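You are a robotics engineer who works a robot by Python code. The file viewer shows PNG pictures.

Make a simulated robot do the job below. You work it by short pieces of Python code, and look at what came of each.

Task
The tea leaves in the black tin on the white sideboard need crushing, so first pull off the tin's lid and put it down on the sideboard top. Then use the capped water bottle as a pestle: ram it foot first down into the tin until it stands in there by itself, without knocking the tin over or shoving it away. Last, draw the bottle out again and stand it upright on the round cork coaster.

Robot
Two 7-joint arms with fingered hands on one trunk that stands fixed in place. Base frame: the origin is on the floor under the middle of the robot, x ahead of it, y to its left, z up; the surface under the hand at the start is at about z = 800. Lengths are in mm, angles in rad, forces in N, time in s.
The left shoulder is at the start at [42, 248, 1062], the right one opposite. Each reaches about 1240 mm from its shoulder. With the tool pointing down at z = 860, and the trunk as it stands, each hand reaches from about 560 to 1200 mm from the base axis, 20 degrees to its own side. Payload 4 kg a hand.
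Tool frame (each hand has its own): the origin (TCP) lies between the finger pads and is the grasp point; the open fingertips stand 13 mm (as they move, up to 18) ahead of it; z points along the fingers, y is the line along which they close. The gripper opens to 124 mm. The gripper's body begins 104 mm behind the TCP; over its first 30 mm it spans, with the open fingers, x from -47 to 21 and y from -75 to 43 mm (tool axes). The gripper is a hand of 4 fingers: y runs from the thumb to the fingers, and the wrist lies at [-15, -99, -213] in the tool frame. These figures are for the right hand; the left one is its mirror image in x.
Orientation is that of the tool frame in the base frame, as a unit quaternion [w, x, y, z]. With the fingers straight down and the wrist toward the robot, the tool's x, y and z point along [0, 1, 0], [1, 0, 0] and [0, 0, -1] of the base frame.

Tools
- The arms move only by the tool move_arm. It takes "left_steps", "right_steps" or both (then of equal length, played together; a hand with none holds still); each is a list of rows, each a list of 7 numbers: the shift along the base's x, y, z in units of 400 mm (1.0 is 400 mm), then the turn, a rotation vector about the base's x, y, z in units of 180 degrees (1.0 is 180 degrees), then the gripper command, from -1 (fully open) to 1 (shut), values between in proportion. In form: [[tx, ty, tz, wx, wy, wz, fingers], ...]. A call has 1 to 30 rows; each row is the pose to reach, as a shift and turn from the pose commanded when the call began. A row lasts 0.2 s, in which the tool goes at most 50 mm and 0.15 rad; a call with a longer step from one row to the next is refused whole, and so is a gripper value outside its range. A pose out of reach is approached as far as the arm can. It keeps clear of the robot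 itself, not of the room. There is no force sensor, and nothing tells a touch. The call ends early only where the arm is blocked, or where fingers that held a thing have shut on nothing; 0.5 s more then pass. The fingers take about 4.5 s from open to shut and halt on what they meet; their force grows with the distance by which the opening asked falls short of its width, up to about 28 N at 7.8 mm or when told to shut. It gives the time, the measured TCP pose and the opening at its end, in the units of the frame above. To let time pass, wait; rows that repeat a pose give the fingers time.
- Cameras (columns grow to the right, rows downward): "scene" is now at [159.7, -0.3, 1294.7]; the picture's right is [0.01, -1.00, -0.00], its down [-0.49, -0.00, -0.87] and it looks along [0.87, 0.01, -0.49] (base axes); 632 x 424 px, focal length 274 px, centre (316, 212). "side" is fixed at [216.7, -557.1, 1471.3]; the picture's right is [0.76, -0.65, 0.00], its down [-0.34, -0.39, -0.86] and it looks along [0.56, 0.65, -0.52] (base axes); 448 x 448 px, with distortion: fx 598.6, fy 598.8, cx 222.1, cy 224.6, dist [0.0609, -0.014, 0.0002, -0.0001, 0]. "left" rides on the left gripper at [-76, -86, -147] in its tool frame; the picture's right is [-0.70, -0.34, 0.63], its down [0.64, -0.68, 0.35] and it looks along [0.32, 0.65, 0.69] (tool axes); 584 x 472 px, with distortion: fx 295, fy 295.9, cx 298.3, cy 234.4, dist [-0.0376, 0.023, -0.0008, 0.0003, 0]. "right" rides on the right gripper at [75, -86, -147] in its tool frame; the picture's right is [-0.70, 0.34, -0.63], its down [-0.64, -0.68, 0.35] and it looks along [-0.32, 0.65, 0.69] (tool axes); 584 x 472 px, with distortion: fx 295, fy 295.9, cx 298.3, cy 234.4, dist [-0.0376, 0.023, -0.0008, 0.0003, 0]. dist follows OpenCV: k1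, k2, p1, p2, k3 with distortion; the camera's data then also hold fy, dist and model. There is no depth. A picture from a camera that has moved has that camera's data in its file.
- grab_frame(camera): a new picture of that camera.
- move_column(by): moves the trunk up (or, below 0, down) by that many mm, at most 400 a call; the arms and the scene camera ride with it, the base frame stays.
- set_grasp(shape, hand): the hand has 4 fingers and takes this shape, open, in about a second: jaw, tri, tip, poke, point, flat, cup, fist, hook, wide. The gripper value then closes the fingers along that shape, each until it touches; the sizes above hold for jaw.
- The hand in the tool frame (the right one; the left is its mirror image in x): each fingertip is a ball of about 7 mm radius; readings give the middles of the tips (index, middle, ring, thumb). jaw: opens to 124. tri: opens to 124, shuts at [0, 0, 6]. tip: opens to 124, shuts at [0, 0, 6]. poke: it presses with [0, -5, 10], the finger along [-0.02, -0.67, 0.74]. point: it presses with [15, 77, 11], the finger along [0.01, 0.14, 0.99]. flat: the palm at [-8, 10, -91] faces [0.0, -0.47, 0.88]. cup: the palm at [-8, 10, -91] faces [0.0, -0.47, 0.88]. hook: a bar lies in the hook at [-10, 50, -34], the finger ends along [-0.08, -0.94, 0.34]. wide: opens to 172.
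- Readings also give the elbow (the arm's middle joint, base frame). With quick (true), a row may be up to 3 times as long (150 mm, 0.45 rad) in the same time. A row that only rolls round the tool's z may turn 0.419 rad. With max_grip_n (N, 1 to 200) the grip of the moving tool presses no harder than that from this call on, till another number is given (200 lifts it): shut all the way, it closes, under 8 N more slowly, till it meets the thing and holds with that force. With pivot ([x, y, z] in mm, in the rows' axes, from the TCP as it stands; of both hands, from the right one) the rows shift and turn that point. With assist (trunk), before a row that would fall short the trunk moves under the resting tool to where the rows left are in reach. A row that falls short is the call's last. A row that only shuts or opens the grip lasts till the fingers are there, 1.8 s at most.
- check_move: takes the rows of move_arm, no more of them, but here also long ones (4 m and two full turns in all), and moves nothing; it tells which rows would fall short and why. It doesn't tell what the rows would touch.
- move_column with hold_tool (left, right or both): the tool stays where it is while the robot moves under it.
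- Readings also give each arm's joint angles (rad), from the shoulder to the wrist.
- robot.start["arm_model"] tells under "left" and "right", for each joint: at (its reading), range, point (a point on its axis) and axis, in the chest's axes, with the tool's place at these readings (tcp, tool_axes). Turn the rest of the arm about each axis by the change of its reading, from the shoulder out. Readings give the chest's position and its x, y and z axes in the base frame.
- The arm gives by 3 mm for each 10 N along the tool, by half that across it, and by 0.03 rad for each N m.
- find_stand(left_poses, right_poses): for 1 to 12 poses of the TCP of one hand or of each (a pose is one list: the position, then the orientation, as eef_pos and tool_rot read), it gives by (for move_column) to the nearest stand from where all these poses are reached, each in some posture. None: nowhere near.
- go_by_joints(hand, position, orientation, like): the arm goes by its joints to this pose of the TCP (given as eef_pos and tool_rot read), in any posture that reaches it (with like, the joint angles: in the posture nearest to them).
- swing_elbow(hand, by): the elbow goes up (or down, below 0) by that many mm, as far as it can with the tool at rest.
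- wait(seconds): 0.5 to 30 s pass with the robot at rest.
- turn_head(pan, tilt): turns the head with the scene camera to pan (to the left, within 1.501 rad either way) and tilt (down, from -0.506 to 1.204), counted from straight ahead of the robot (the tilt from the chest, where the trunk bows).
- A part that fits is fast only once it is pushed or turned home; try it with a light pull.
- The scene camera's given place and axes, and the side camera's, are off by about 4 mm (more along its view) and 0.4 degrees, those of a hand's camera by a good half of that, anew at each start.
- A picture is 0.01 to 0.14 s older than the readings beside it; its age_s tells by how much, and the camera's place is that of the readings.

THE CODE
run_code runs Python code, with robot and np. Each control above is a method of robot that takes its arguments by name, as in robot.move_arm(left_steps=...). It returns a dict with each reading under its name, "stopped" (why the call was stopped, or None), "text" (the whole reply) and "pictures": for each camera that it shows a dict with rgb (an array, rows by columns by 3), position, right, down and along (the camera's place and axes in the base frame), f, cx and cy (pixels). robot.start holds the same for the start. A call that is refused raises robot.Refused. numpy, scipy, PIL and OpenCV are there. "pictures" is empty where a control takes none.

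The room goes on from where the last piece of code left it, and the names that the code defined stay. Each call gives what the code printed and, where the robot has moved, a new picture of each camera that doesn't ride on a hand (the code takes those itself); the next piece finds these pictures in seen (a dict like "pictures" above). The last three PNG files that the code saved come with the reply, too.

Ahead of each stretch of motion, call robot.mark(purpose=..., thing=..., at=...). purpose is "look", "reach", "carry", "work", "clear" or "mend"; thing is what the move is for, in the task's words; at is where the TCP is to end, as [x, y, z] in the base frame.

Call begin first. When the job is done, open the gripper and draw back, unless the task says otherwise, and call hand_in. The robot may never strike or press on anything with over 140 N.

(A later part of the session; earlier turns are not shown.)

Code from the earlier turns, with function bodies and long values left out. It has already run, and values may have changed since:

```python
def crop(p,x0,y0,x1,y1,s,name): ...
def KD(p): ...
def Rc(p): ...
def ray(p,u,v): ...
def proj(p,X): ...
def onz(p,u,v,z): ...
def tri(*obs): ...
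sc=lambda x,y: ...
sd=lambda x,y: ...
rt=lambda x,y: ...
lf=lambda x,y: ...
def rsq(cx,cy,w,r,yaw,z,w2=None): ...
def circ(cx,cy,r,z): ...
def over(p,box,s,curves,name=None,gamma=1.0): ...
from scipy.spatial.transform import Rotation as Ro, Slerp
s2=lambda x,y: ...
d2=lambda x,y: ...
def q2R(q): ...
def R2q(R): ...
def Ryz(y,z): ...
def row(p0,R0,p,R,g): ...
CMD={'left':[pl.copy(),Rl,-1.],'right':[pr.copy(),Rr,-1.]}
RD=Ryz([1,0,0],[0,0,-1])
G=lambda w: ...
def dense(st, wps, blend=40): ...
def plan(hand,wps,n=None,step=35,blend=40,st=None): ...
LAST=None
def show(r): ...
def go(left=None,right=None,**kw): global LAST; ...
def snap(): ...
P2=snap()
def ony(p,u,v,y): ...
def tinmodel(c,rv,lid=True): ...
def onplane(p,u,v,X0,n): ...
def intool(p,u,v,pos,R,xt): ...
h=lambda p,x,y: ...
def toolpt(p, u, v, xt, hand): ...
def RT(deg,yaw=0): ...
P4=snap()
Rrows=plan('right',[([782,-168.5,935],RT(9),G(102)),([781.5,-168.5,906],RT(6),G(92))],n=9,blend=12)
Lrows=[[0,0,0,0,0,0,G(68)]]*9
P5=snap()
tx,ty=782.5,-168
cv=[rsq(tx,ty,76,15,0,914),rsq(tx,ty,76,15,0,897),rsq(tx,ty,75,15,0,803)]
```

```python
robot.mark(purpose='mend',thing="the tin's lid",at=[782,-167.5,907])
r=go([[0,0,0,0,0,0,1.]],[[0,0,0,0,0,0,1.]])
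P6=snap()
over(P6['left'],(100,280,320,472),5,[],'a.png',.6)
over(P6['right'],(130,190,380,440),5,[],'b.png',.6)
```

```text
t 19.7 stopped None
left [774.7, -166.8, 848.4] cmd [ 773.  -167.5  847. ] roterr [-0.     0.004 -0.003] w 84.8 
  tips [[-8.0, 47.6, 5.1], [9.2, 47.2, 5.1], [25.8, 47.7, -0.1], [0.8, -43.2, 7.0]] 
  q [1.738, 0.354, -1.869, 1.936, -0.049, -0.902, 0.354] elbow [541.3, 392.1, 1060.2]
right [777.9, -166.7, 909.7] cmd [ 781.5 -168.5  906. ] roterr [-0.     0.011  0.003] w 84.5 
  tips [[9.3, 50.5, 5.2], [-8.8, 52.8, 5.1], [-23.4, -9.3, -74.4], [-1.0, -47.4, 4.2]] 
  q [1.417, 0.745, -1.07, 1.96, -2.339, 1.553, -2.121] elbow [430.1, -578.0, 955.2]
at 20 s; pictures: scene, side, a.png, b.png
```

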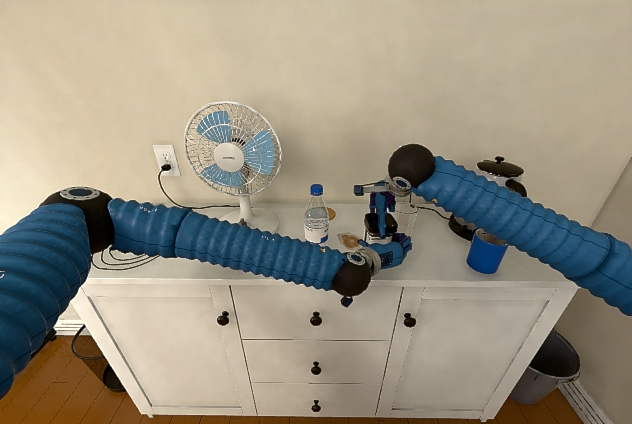

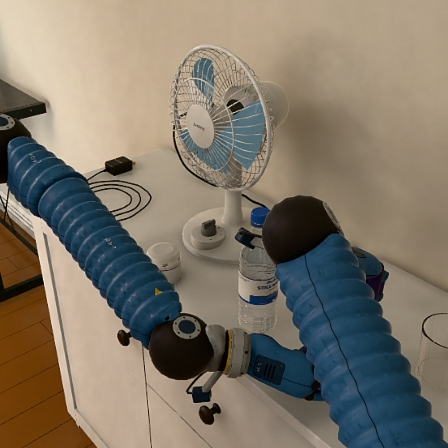

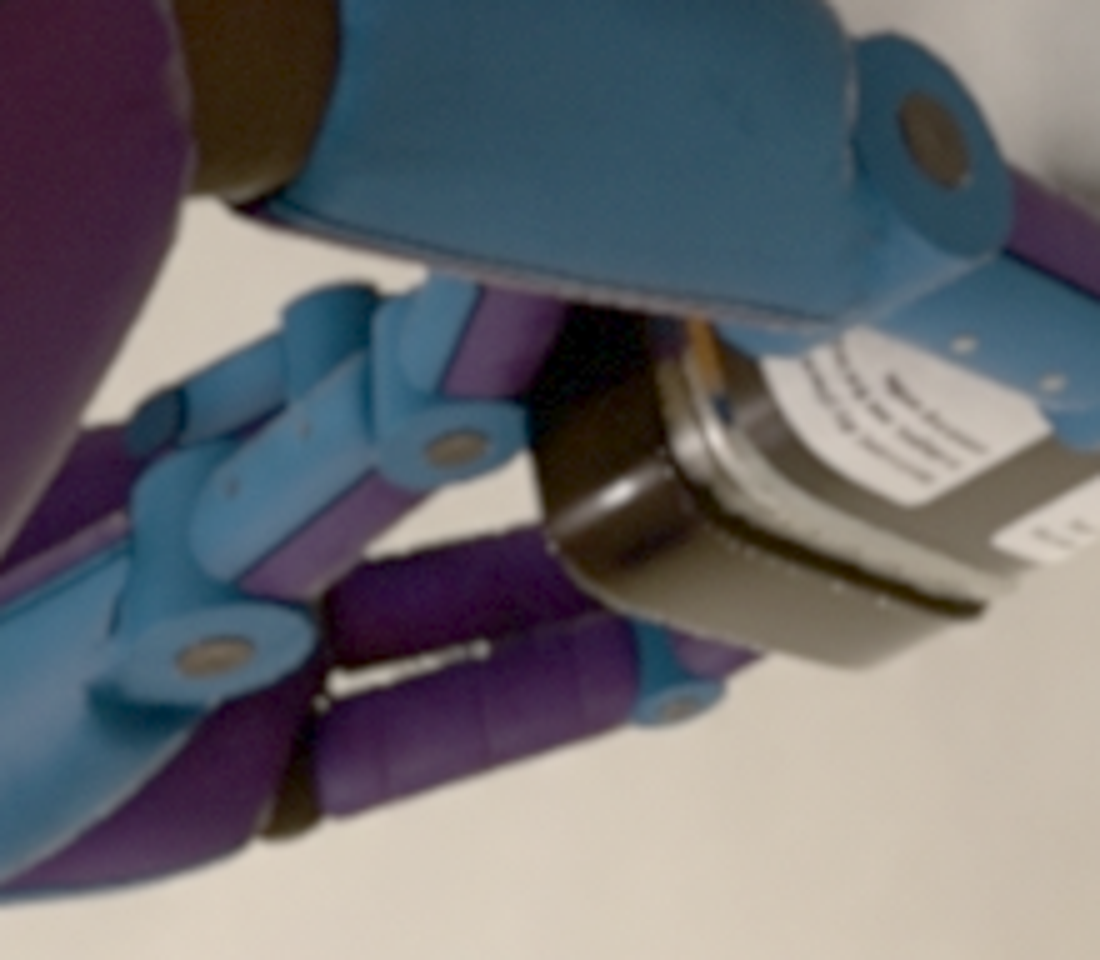

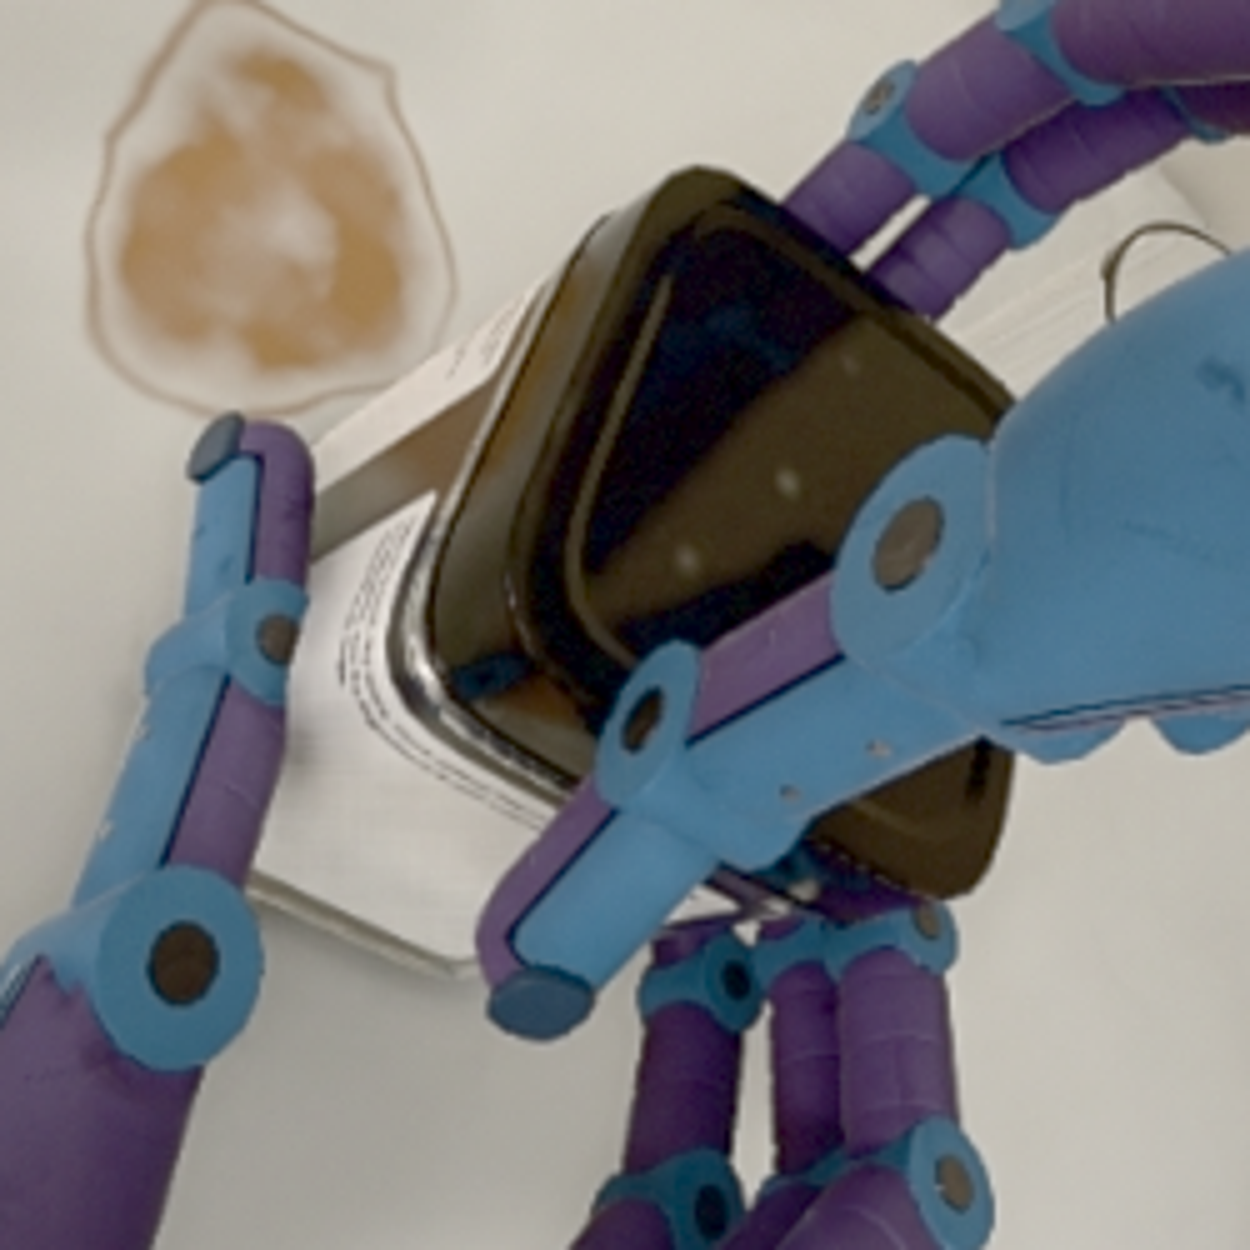

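```python
print('w90')
for a,b in [((612,645),(265,816)),((497,727),(353,729))]:
    X,e=tri(h(P5['right'],*a),h(P5['left'],*b));print(X,e,RT(6).inv().apply(X-[780.4,-167.1,906.8]).round(1))
print('w84.5')
R6=q2R(LAST['right_tool_rot'])
z5=lambda p,x0,y0,x,y:(p,x0+x/5-.5,y0+y/5-.5)
for a,b in [((908,543),(213,656)),((642,720),(456,448)),((878,97),(678,706))]:
    X,e=tri(z5(P6['right'],130,190,*a),z5(P6['left'],100,280,*b));print(X,e,R6.inv().apply(X-LAST['right_eef_pos']).round(1))
print('left thumb')
RLm=q2R(LAST['left_tool_rot'])
for uv,xt in [((182,962),16),((275,637),12)]:
    o=z5(P6['right'],130,190,*uv);print(intool(*o,LAST['left_eef_pos'],RLm,xt))
tx,ty=785,-169
cv=[rsq(tx,ty,76,15,0.05,914),rsq(tx,ty,76,15,0.05,897),rsq(tx-1,ty,75,15,0.05,803)]
over(P6['left'],(100,180,450,472),3.5,cv,'a.png',.6)
over(P6['right'],(130,190,380,440),5,cv,'b.png',.6)
```

```text
w90
[ 739.2 -151.6  960.5] [0.2, 0.2] [ 15.5 -35.4 -57.7]
[ 730.6 -155.7  920.7] [0.3, 0.3] [ 11.4 -48.1 -19. ]
w84.5
[ 750.5 -150.2  962.5] [0.7, 0.7] [ 16.6 -22.3 -55.1]
[ 745.4 -154.4  921.8] [0.7, 0.7] [ 12.4 -31.2 -15.1]
[ 814.6 -139.3  945.4] [0.3, 0.3] [ 27.3  39.9 -32.1]
left thumb
[ 16.  -27.9 -64.9]
[ 12.  -34.9 -24.1]
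at 20 s; pictures: a.png, b.png
```

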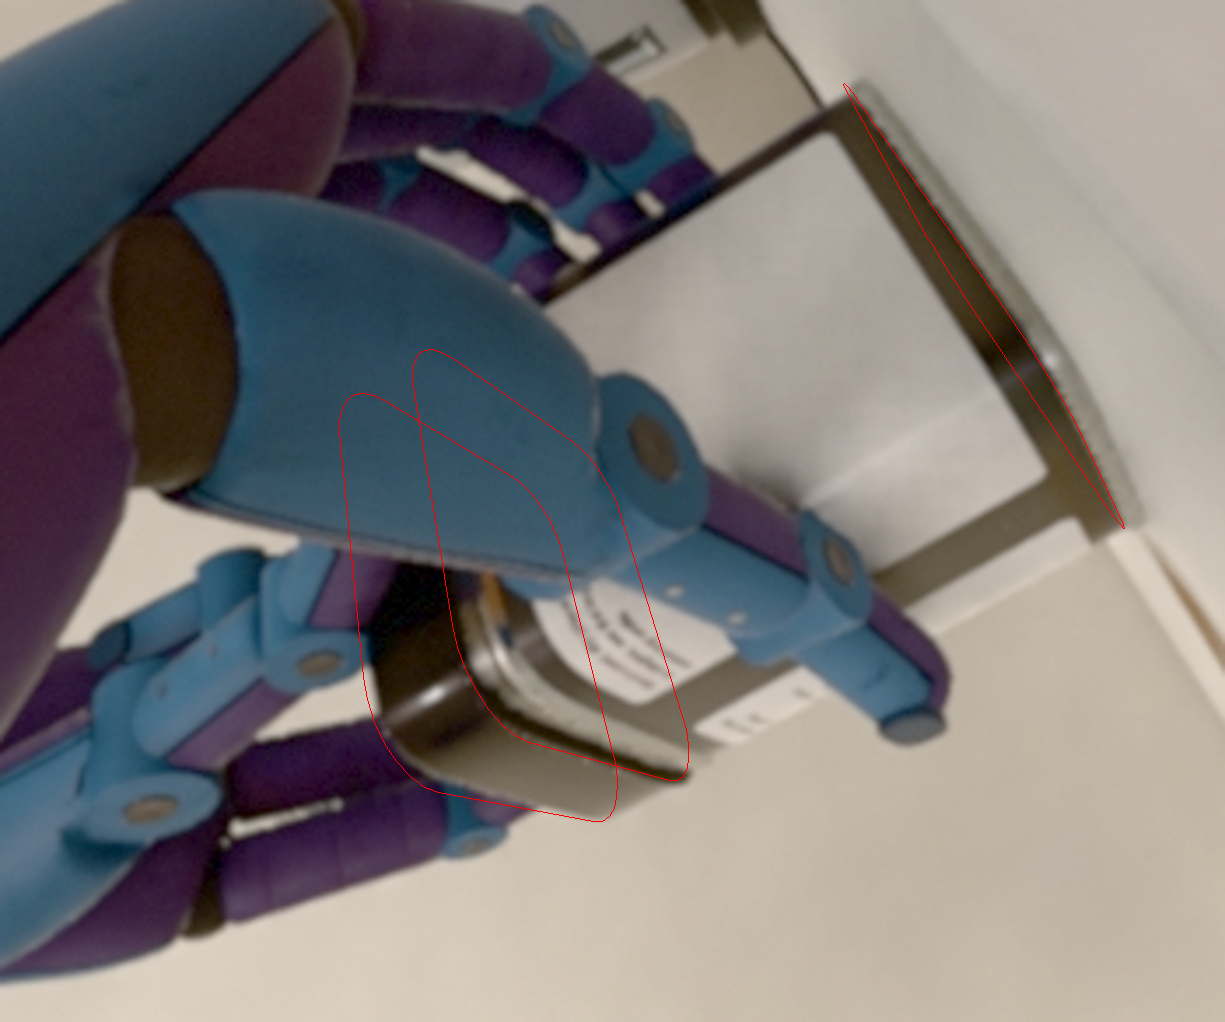

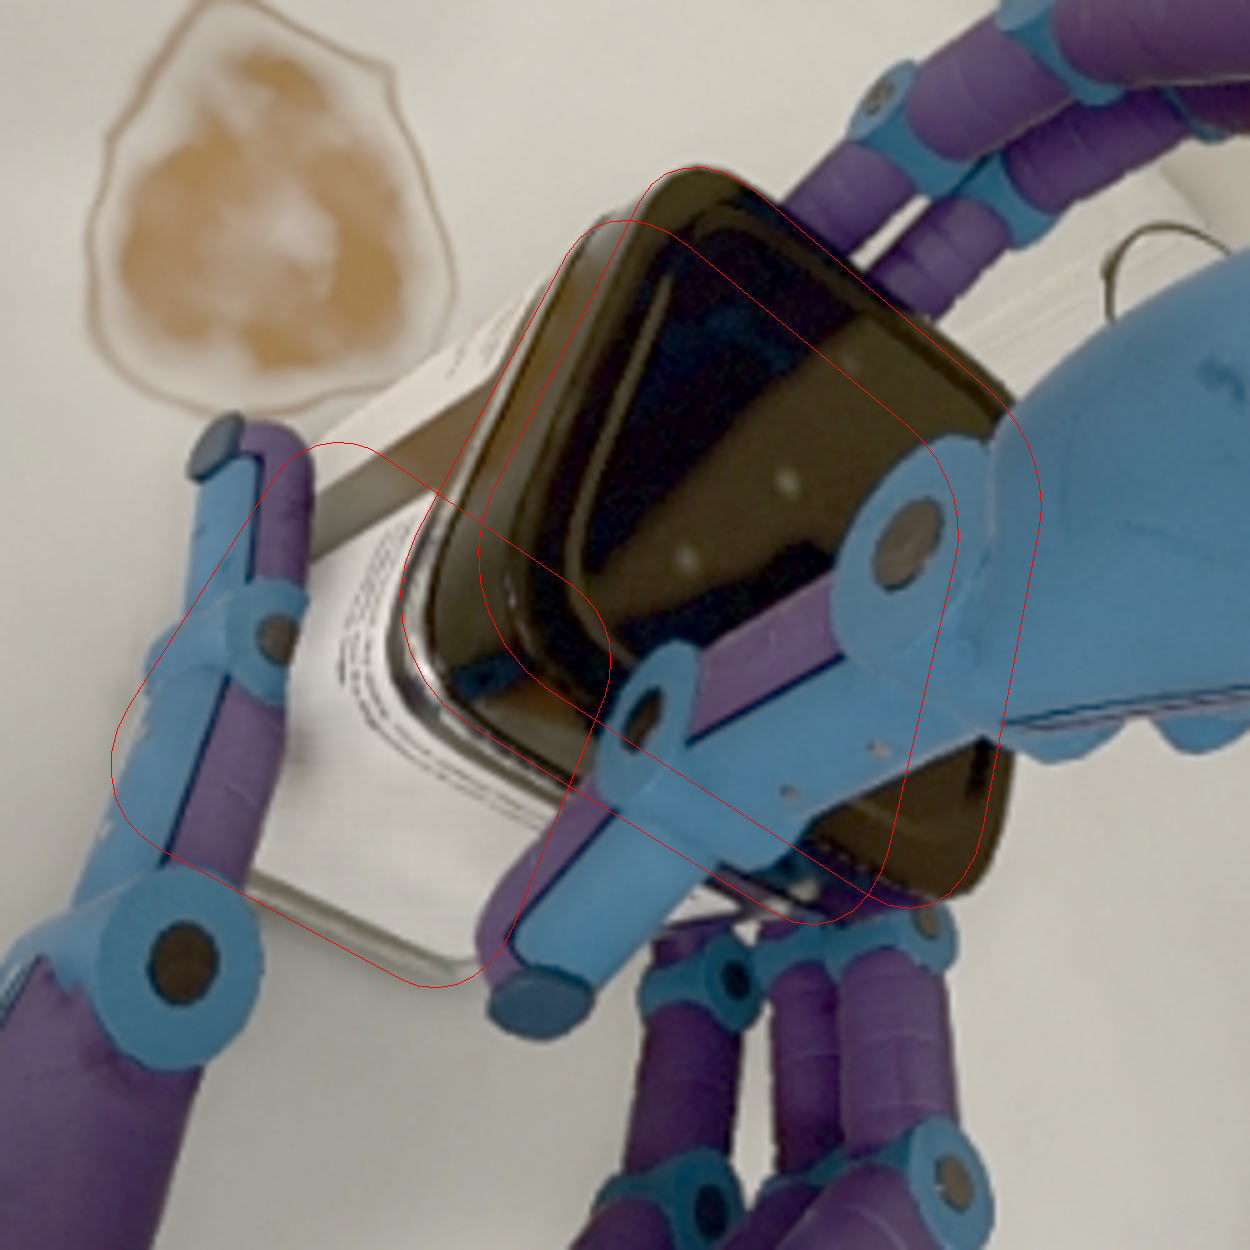

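```python
RLID=RT(17,3)
robot.mark(purpose='mend',thing="the tin's lid",at=[778,-168.5,896.5])
Rrows=[[-1.5/400,0,0,0,0,0,G(92)],[-2.5/400,0,0,0,0,0,G(92)]]
st=[CMD['right'][0].copy(),CMD['right'][1],G(92)]
rest=plan('right',[([778.5,-170,895.7],RLID,G(92))],n=6,st=st)
for q in rest:q[0]=rest[-1][0]
Rrows+=rest
r=go(right=Rrows)
P7=snap()
over(P7['left'],(100,280,320,472),5,[],'a.png',.6)
over(P7['right'],(130,190,380,440),5,[],'b.png',.6)
```

```text
t 21.8 stopped None
left [773.2, -167.2, 847.2] cmd [ 773.  -167.5  847. ] roterr [-0.     0.004 -0.003] w 84.6 
  tips [[-8.0, 47.6, 5.1], [9.2, 47.2, 5.1], [25.8, 47.7, -0.1], [0.0, -43.9, 6.7]] 
  q [1.74, 0.353, -1.868, 1.941, -0.049, -0.909, 0.353] elbow [541.3, 392.1, 1060.2]
right [778.9, -169.0, 896.8] cmd [ 778.5 -170.   895.7] roterr [ 0.001 -0.001 -0.001] w 95.8 
  tips [[9.3, 55.1, 5.2], [-8.6, 54.0, 4.7], [-22.4, -11.0, -66.7], [0.3, -54.3, 4.1]] 
  q [1.346, 0.801, -1.077, 2.063, -2.543, 1.415, -2.087] elbow [408.2, -598.7, 936.1]
at 22 s; pictures: scene, side, a.png, b.png
```

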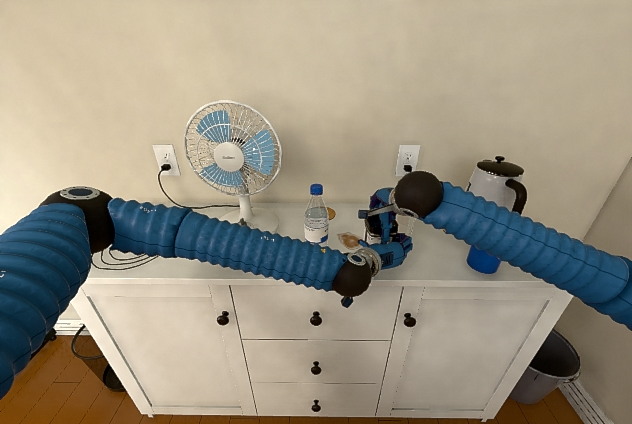

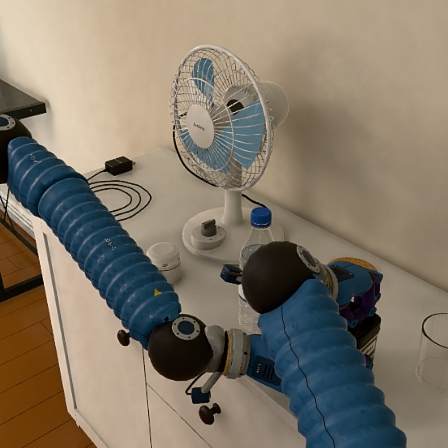

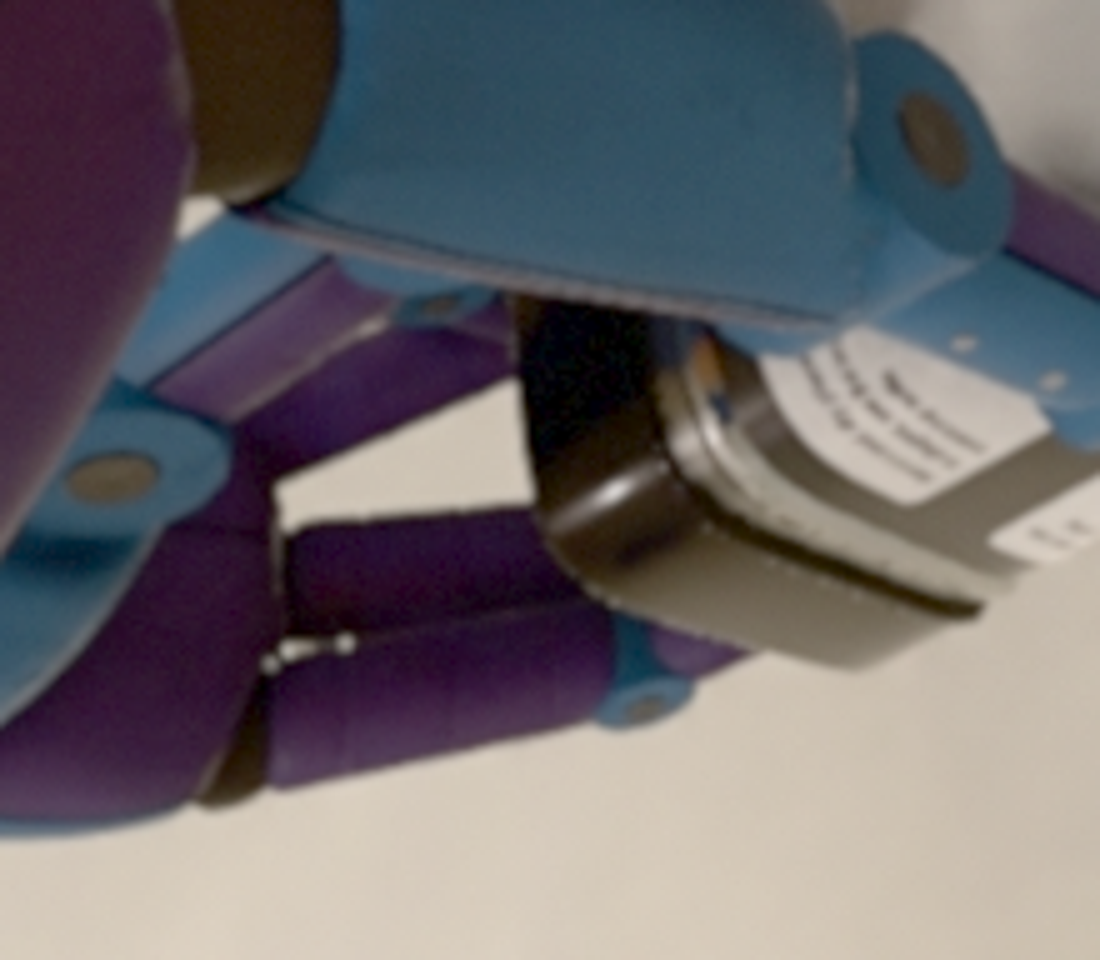

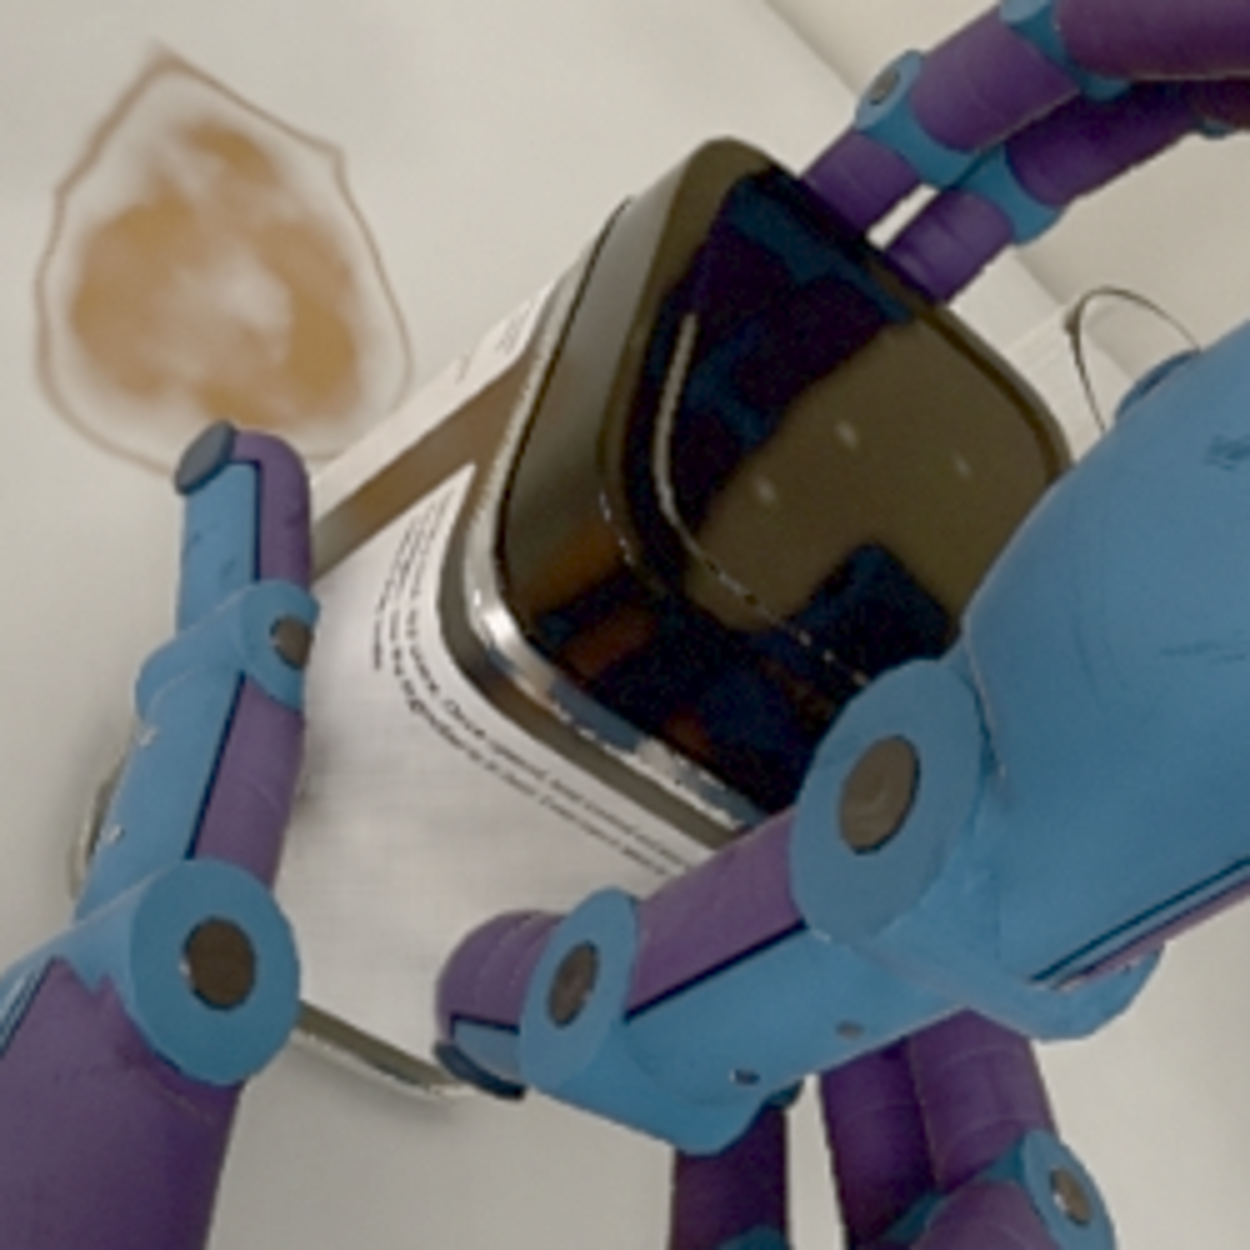

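```python
r=go(right=[[0,0,0,0,0,0,1.]])
P8=snap()
over(P8['left'],(100,280,320,472),5,[],'a.png',.6)
over(P8['right'],(130,190,380,440),5,[],'b.png',.6)
```

```text
t 24.2 stopped None
left [773.1, -166.9, 848.8] cmd [ 773.  -167.5  847. ] roterr [-0.     0.004 -0.003] w 84.9 
  tips [[-8.0, 47.6, 5.1], [9.3, 47.5, 4.9], [25.8, 47.7, -0.1], [0.0, -43.9, 6.7]] 
  q [1.74, 0.353, -1.869, 1.939, -0.049, -0.906, 0.353] elbow [541.3, 392.1, 1060.2]
right [775.9, -167.1, 896.8] cmd [ 778.5 -170.   895.7] roterr [ 0.001  0.013 -0.001] w 91.9 
  tips [[9.0, 52.8, 4.7], [-8.4, 54.7, 5.9], [-23.4, -7.4, -79.2], [-2.3, -43.8, 7.7]] 
  q [1.351, 0.801, -1.075, 2.061, -2.527, 1.422, -2.093] elbow [408.3, -597.8, 936.9]
at 24 s; pictures: scene, side, a.png, b.png
```

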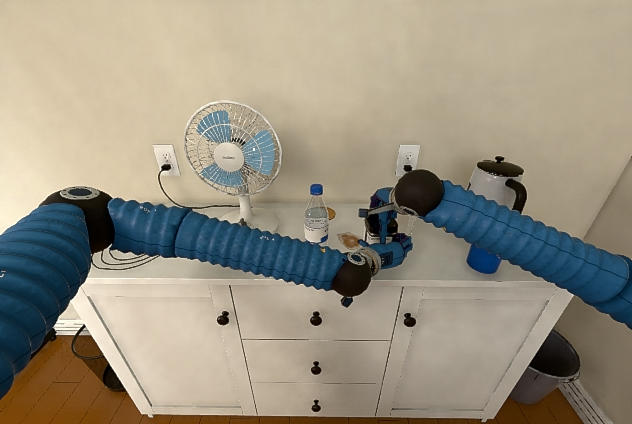

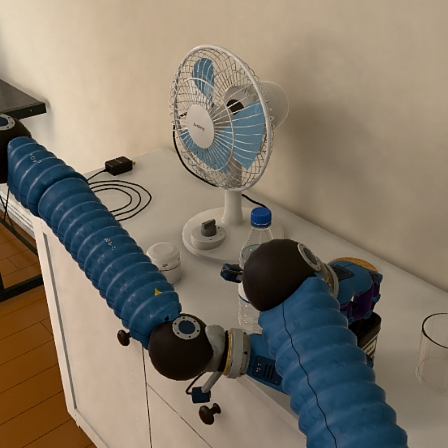

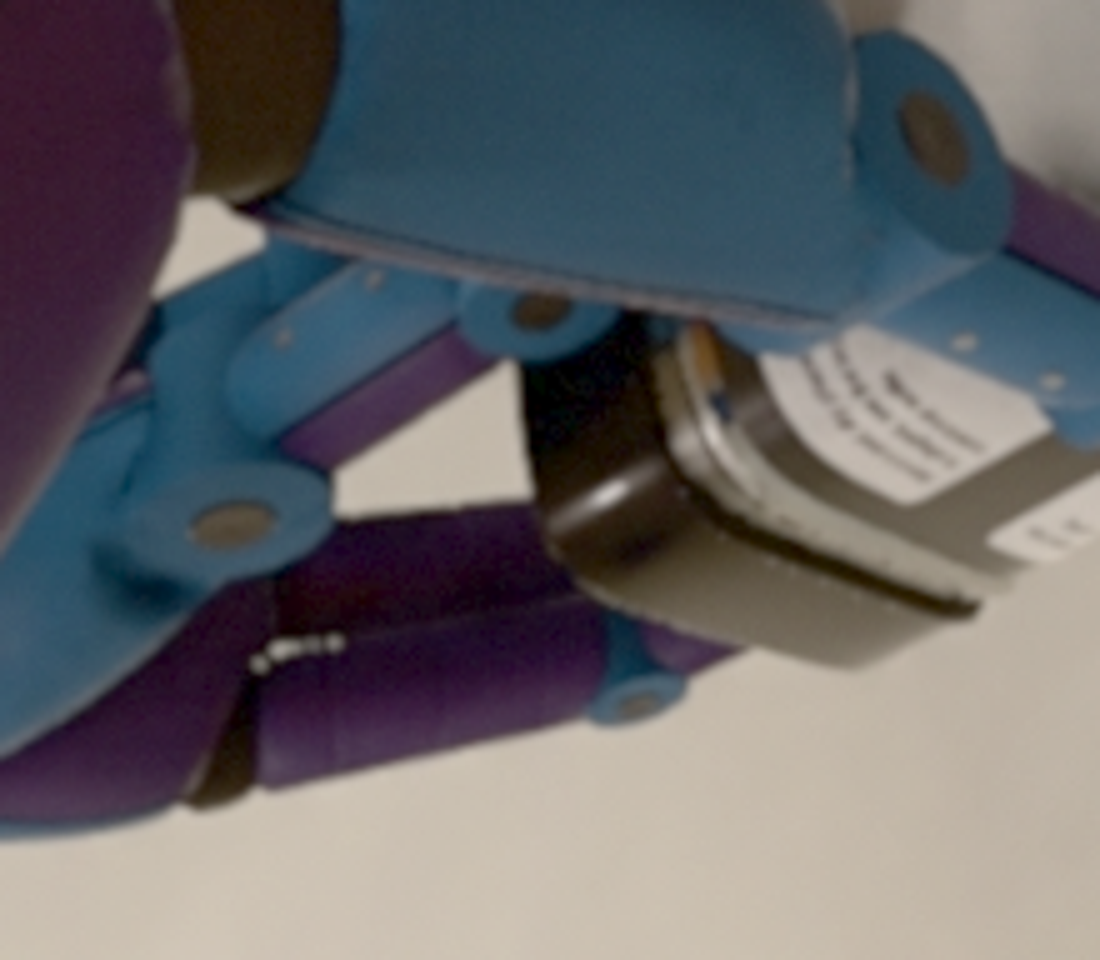

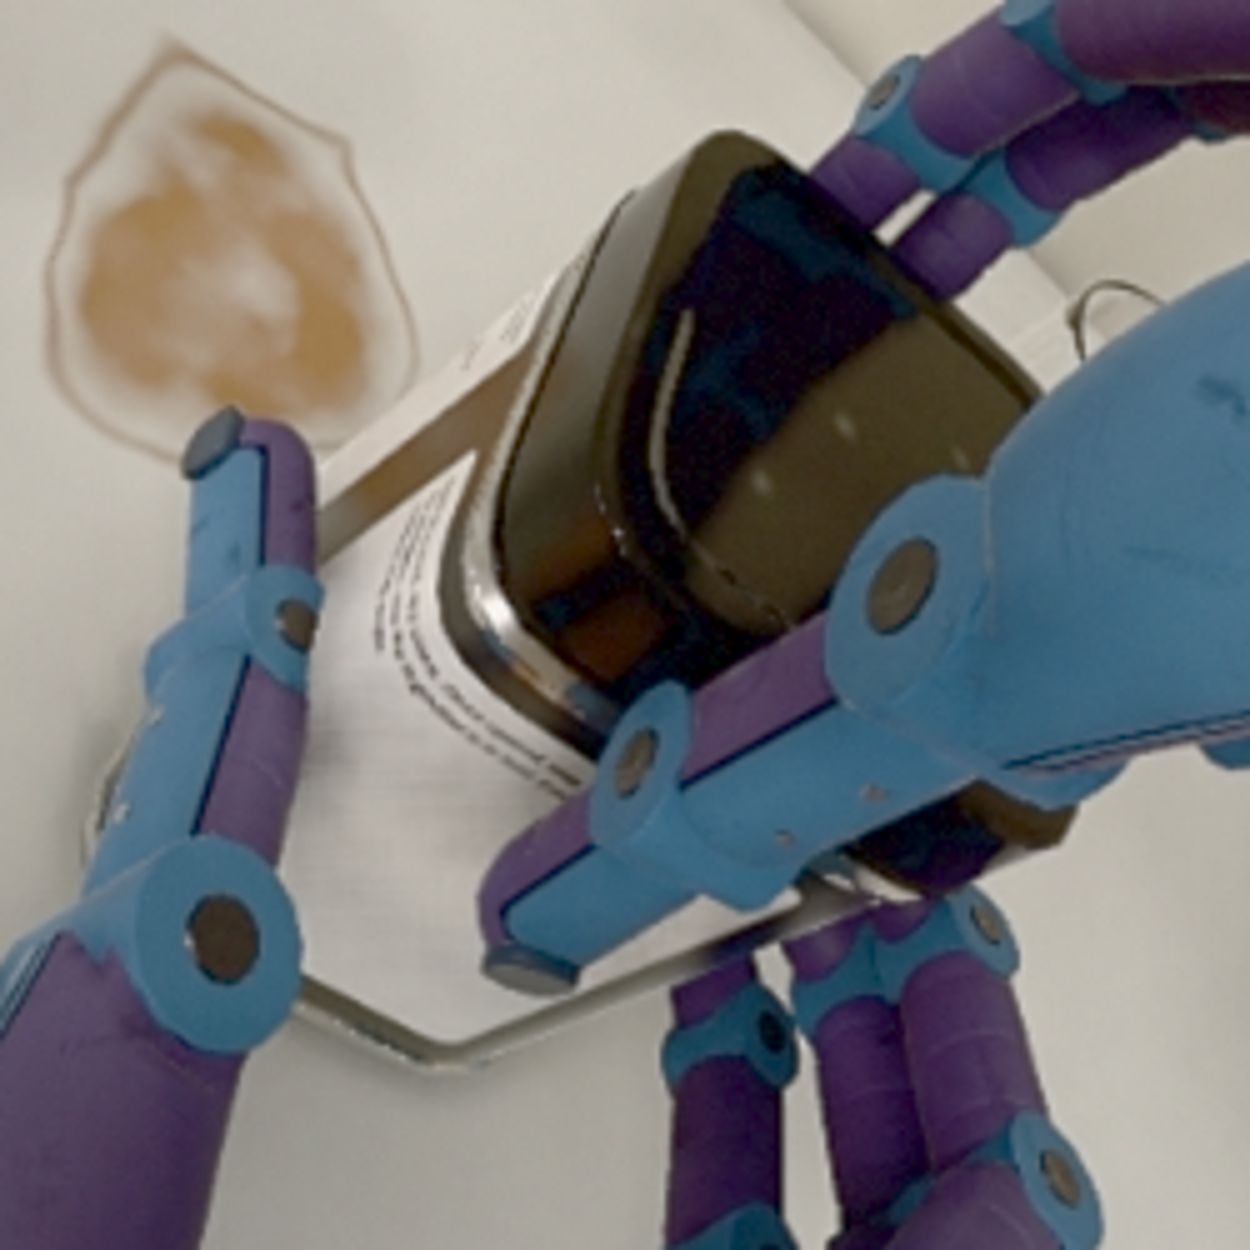

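```python
robot.mark(purpose='work',thing="the tin's lid",at=[776,-168,906])
r=go(right=[[-min(z,3)*2.5/3/400,min(z,3)*.4/400,z/400,0,0,0,1.] for z in (1.5,3,5,7,9)])
P9=snap()
over(P9['left'],(100,180,450,472),3.5,[],'a.png',.6)
over(P9['right'],(130,190,380,440),5,[],'b.png',.6)
```

```text
t 25.5 stopped None
left [772.9, -166.6, 848.9] cmd [ 773.  -167.5  847. ] roterr [-0.     0.004 -0.003] w 84.8 
  tips [[-8.0, 47.6, 5.1], [8.3, 46.9, 5.4], [25.8, 47.7, -0.1], [0.0, -43.9, 6.7]] 
  q [1.738, 0.354, -1.868, 1.941, -0.051, -0.906, 0.354] elbow [541.4, 395.2, 1059.6]
right [774.8, -168.2, 904.3] cmd [ 776.  -168.8  904.7] roterr [-0.002  0.001 -0.001] w 91.9 
  tips [[8.3, 53.0, 4.9], [-8.4, 54.7, 5.9], [-24.2, -6.5, -79.9], [-0.6, -44.2, 8.2]] 
  q [1.358, 0.801, -1.072, 2.068, -2.529, 1.428, -2.089] elbow [406.8, -598.3, 942.2]
at 26 s; pictures: scene, side, a.png, b.png
```

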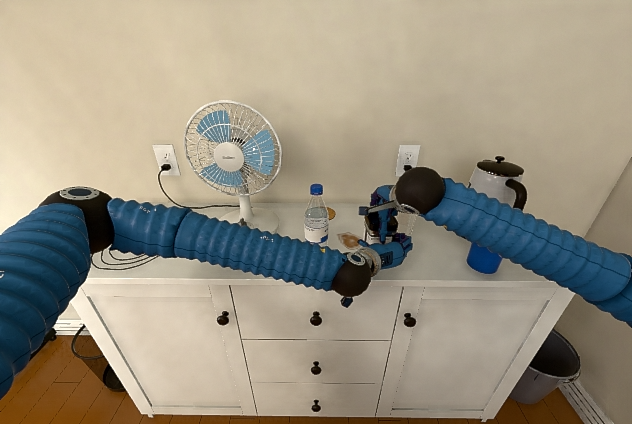

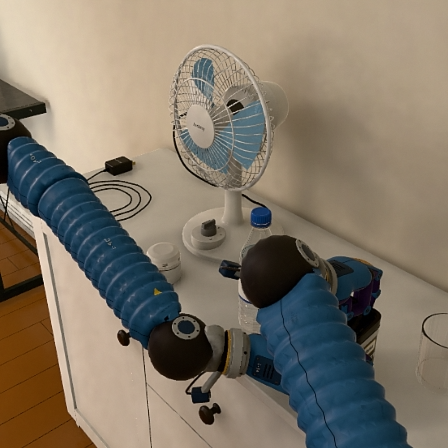

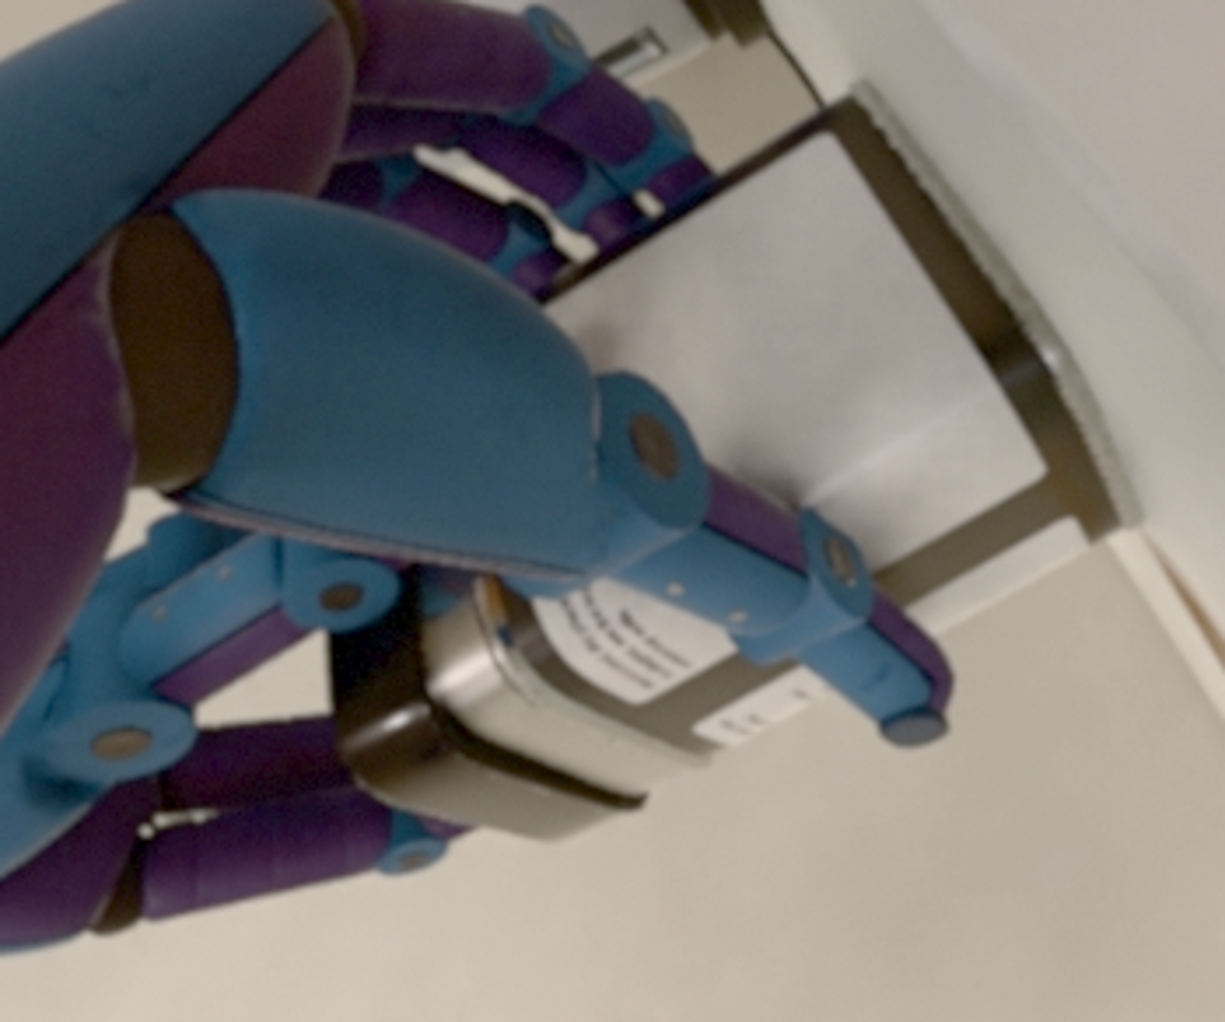

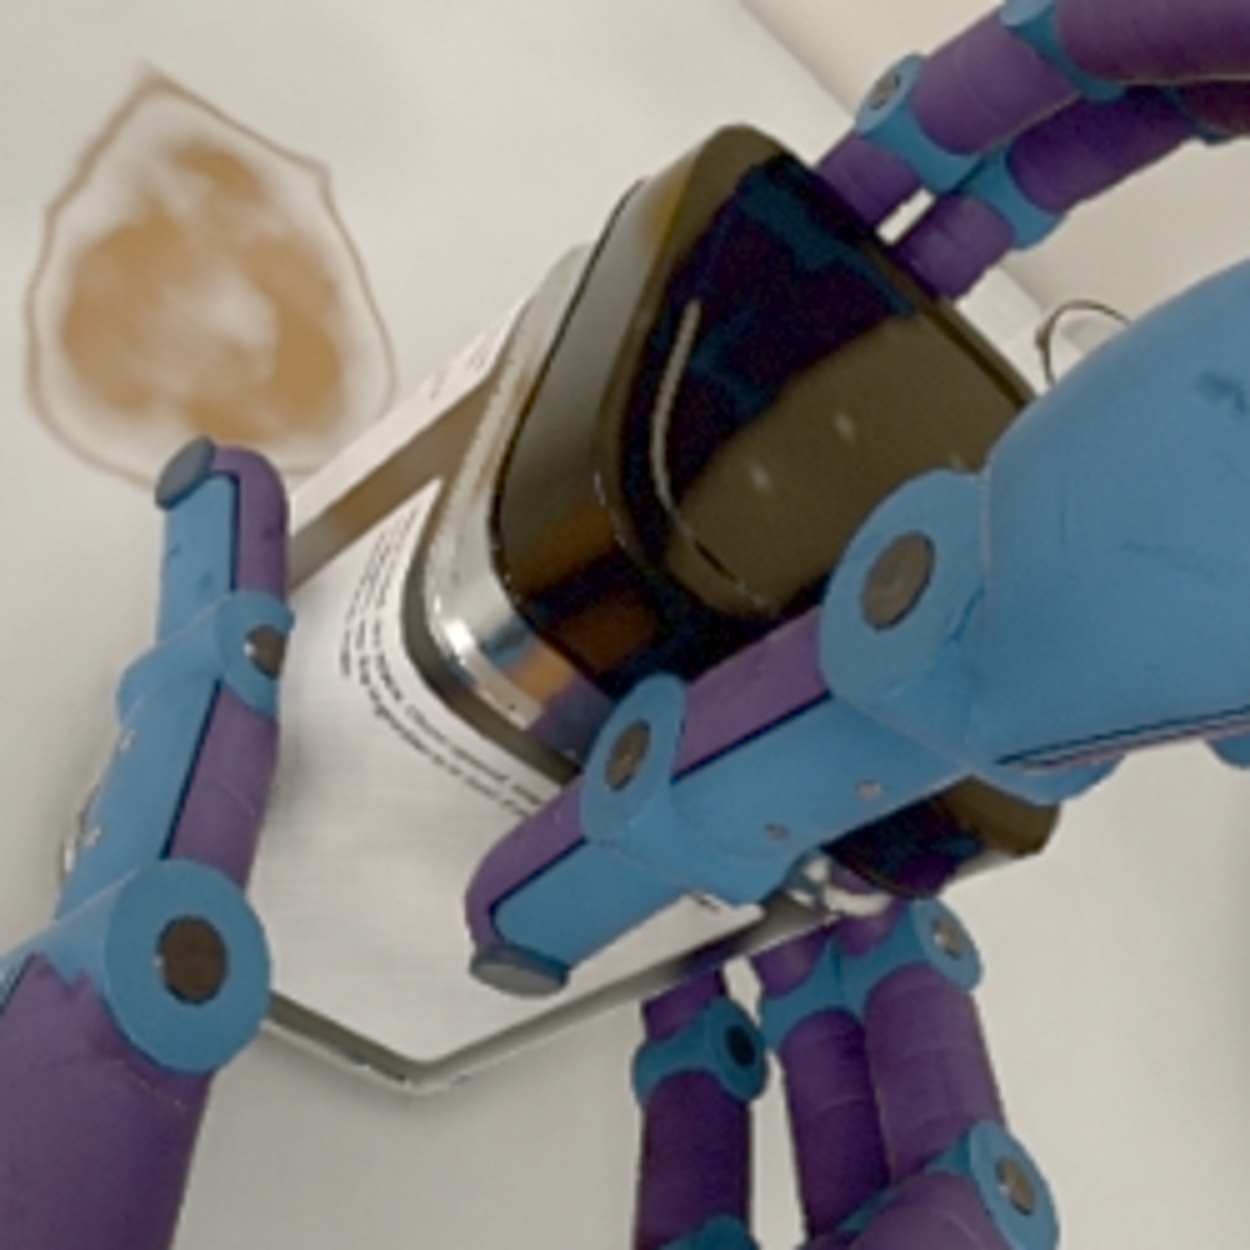

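```python
robot.mark(purpose='work',thing="the tin's lid",at=[775,-168,965])
r=go(right=[[-.5/400,0,z/400,0,0,0,1.] for z in (3,7,12,19,29,41,52,58,60)])
P10=snap()
over(P10['left'],(0,0,584,472),2,[],'a.png',.7)
over(P10['right'],(100,170,400,450),4,[],'b.png',.6)
```

```text
t 27.6 stopped None
left [772.8, -166.9, 848.7] cmd [ 773.  -167.5  847. ] roterr [ 0.002  0.004 -0.003] w 84.9 
  tips [[-8.0, 47.6, 5.1], [7.7, 47.8, 5.1], [25.8, 47.7, -0.1], [0.0, -43.9, 6.7]] 
  q [1.74, 0.353, -1.869, 1.941, -0.045, -0.908, 0.353] elbow [540.5, 394.0, 1058.8]
right [774.6, -168.8, 966.0] cmd [ 775.5 -168.8  964.7] roterr [-0.002  0.001 -0.001] w 93.9 
  tips [[8.2, 55.9, 4.9], [-8.3, 56.8, 4.1], [-24.2, -6.5, -79.9], [-0.2, -42.1, 8.1]] 
  q [1.438, 0.787, -1.038, 2.058, -2.447, 1.487, -2.119] elbow [418.4, -592.4, 970.6]
at 28 s; pictures: scene, side, a.png, b.png
```

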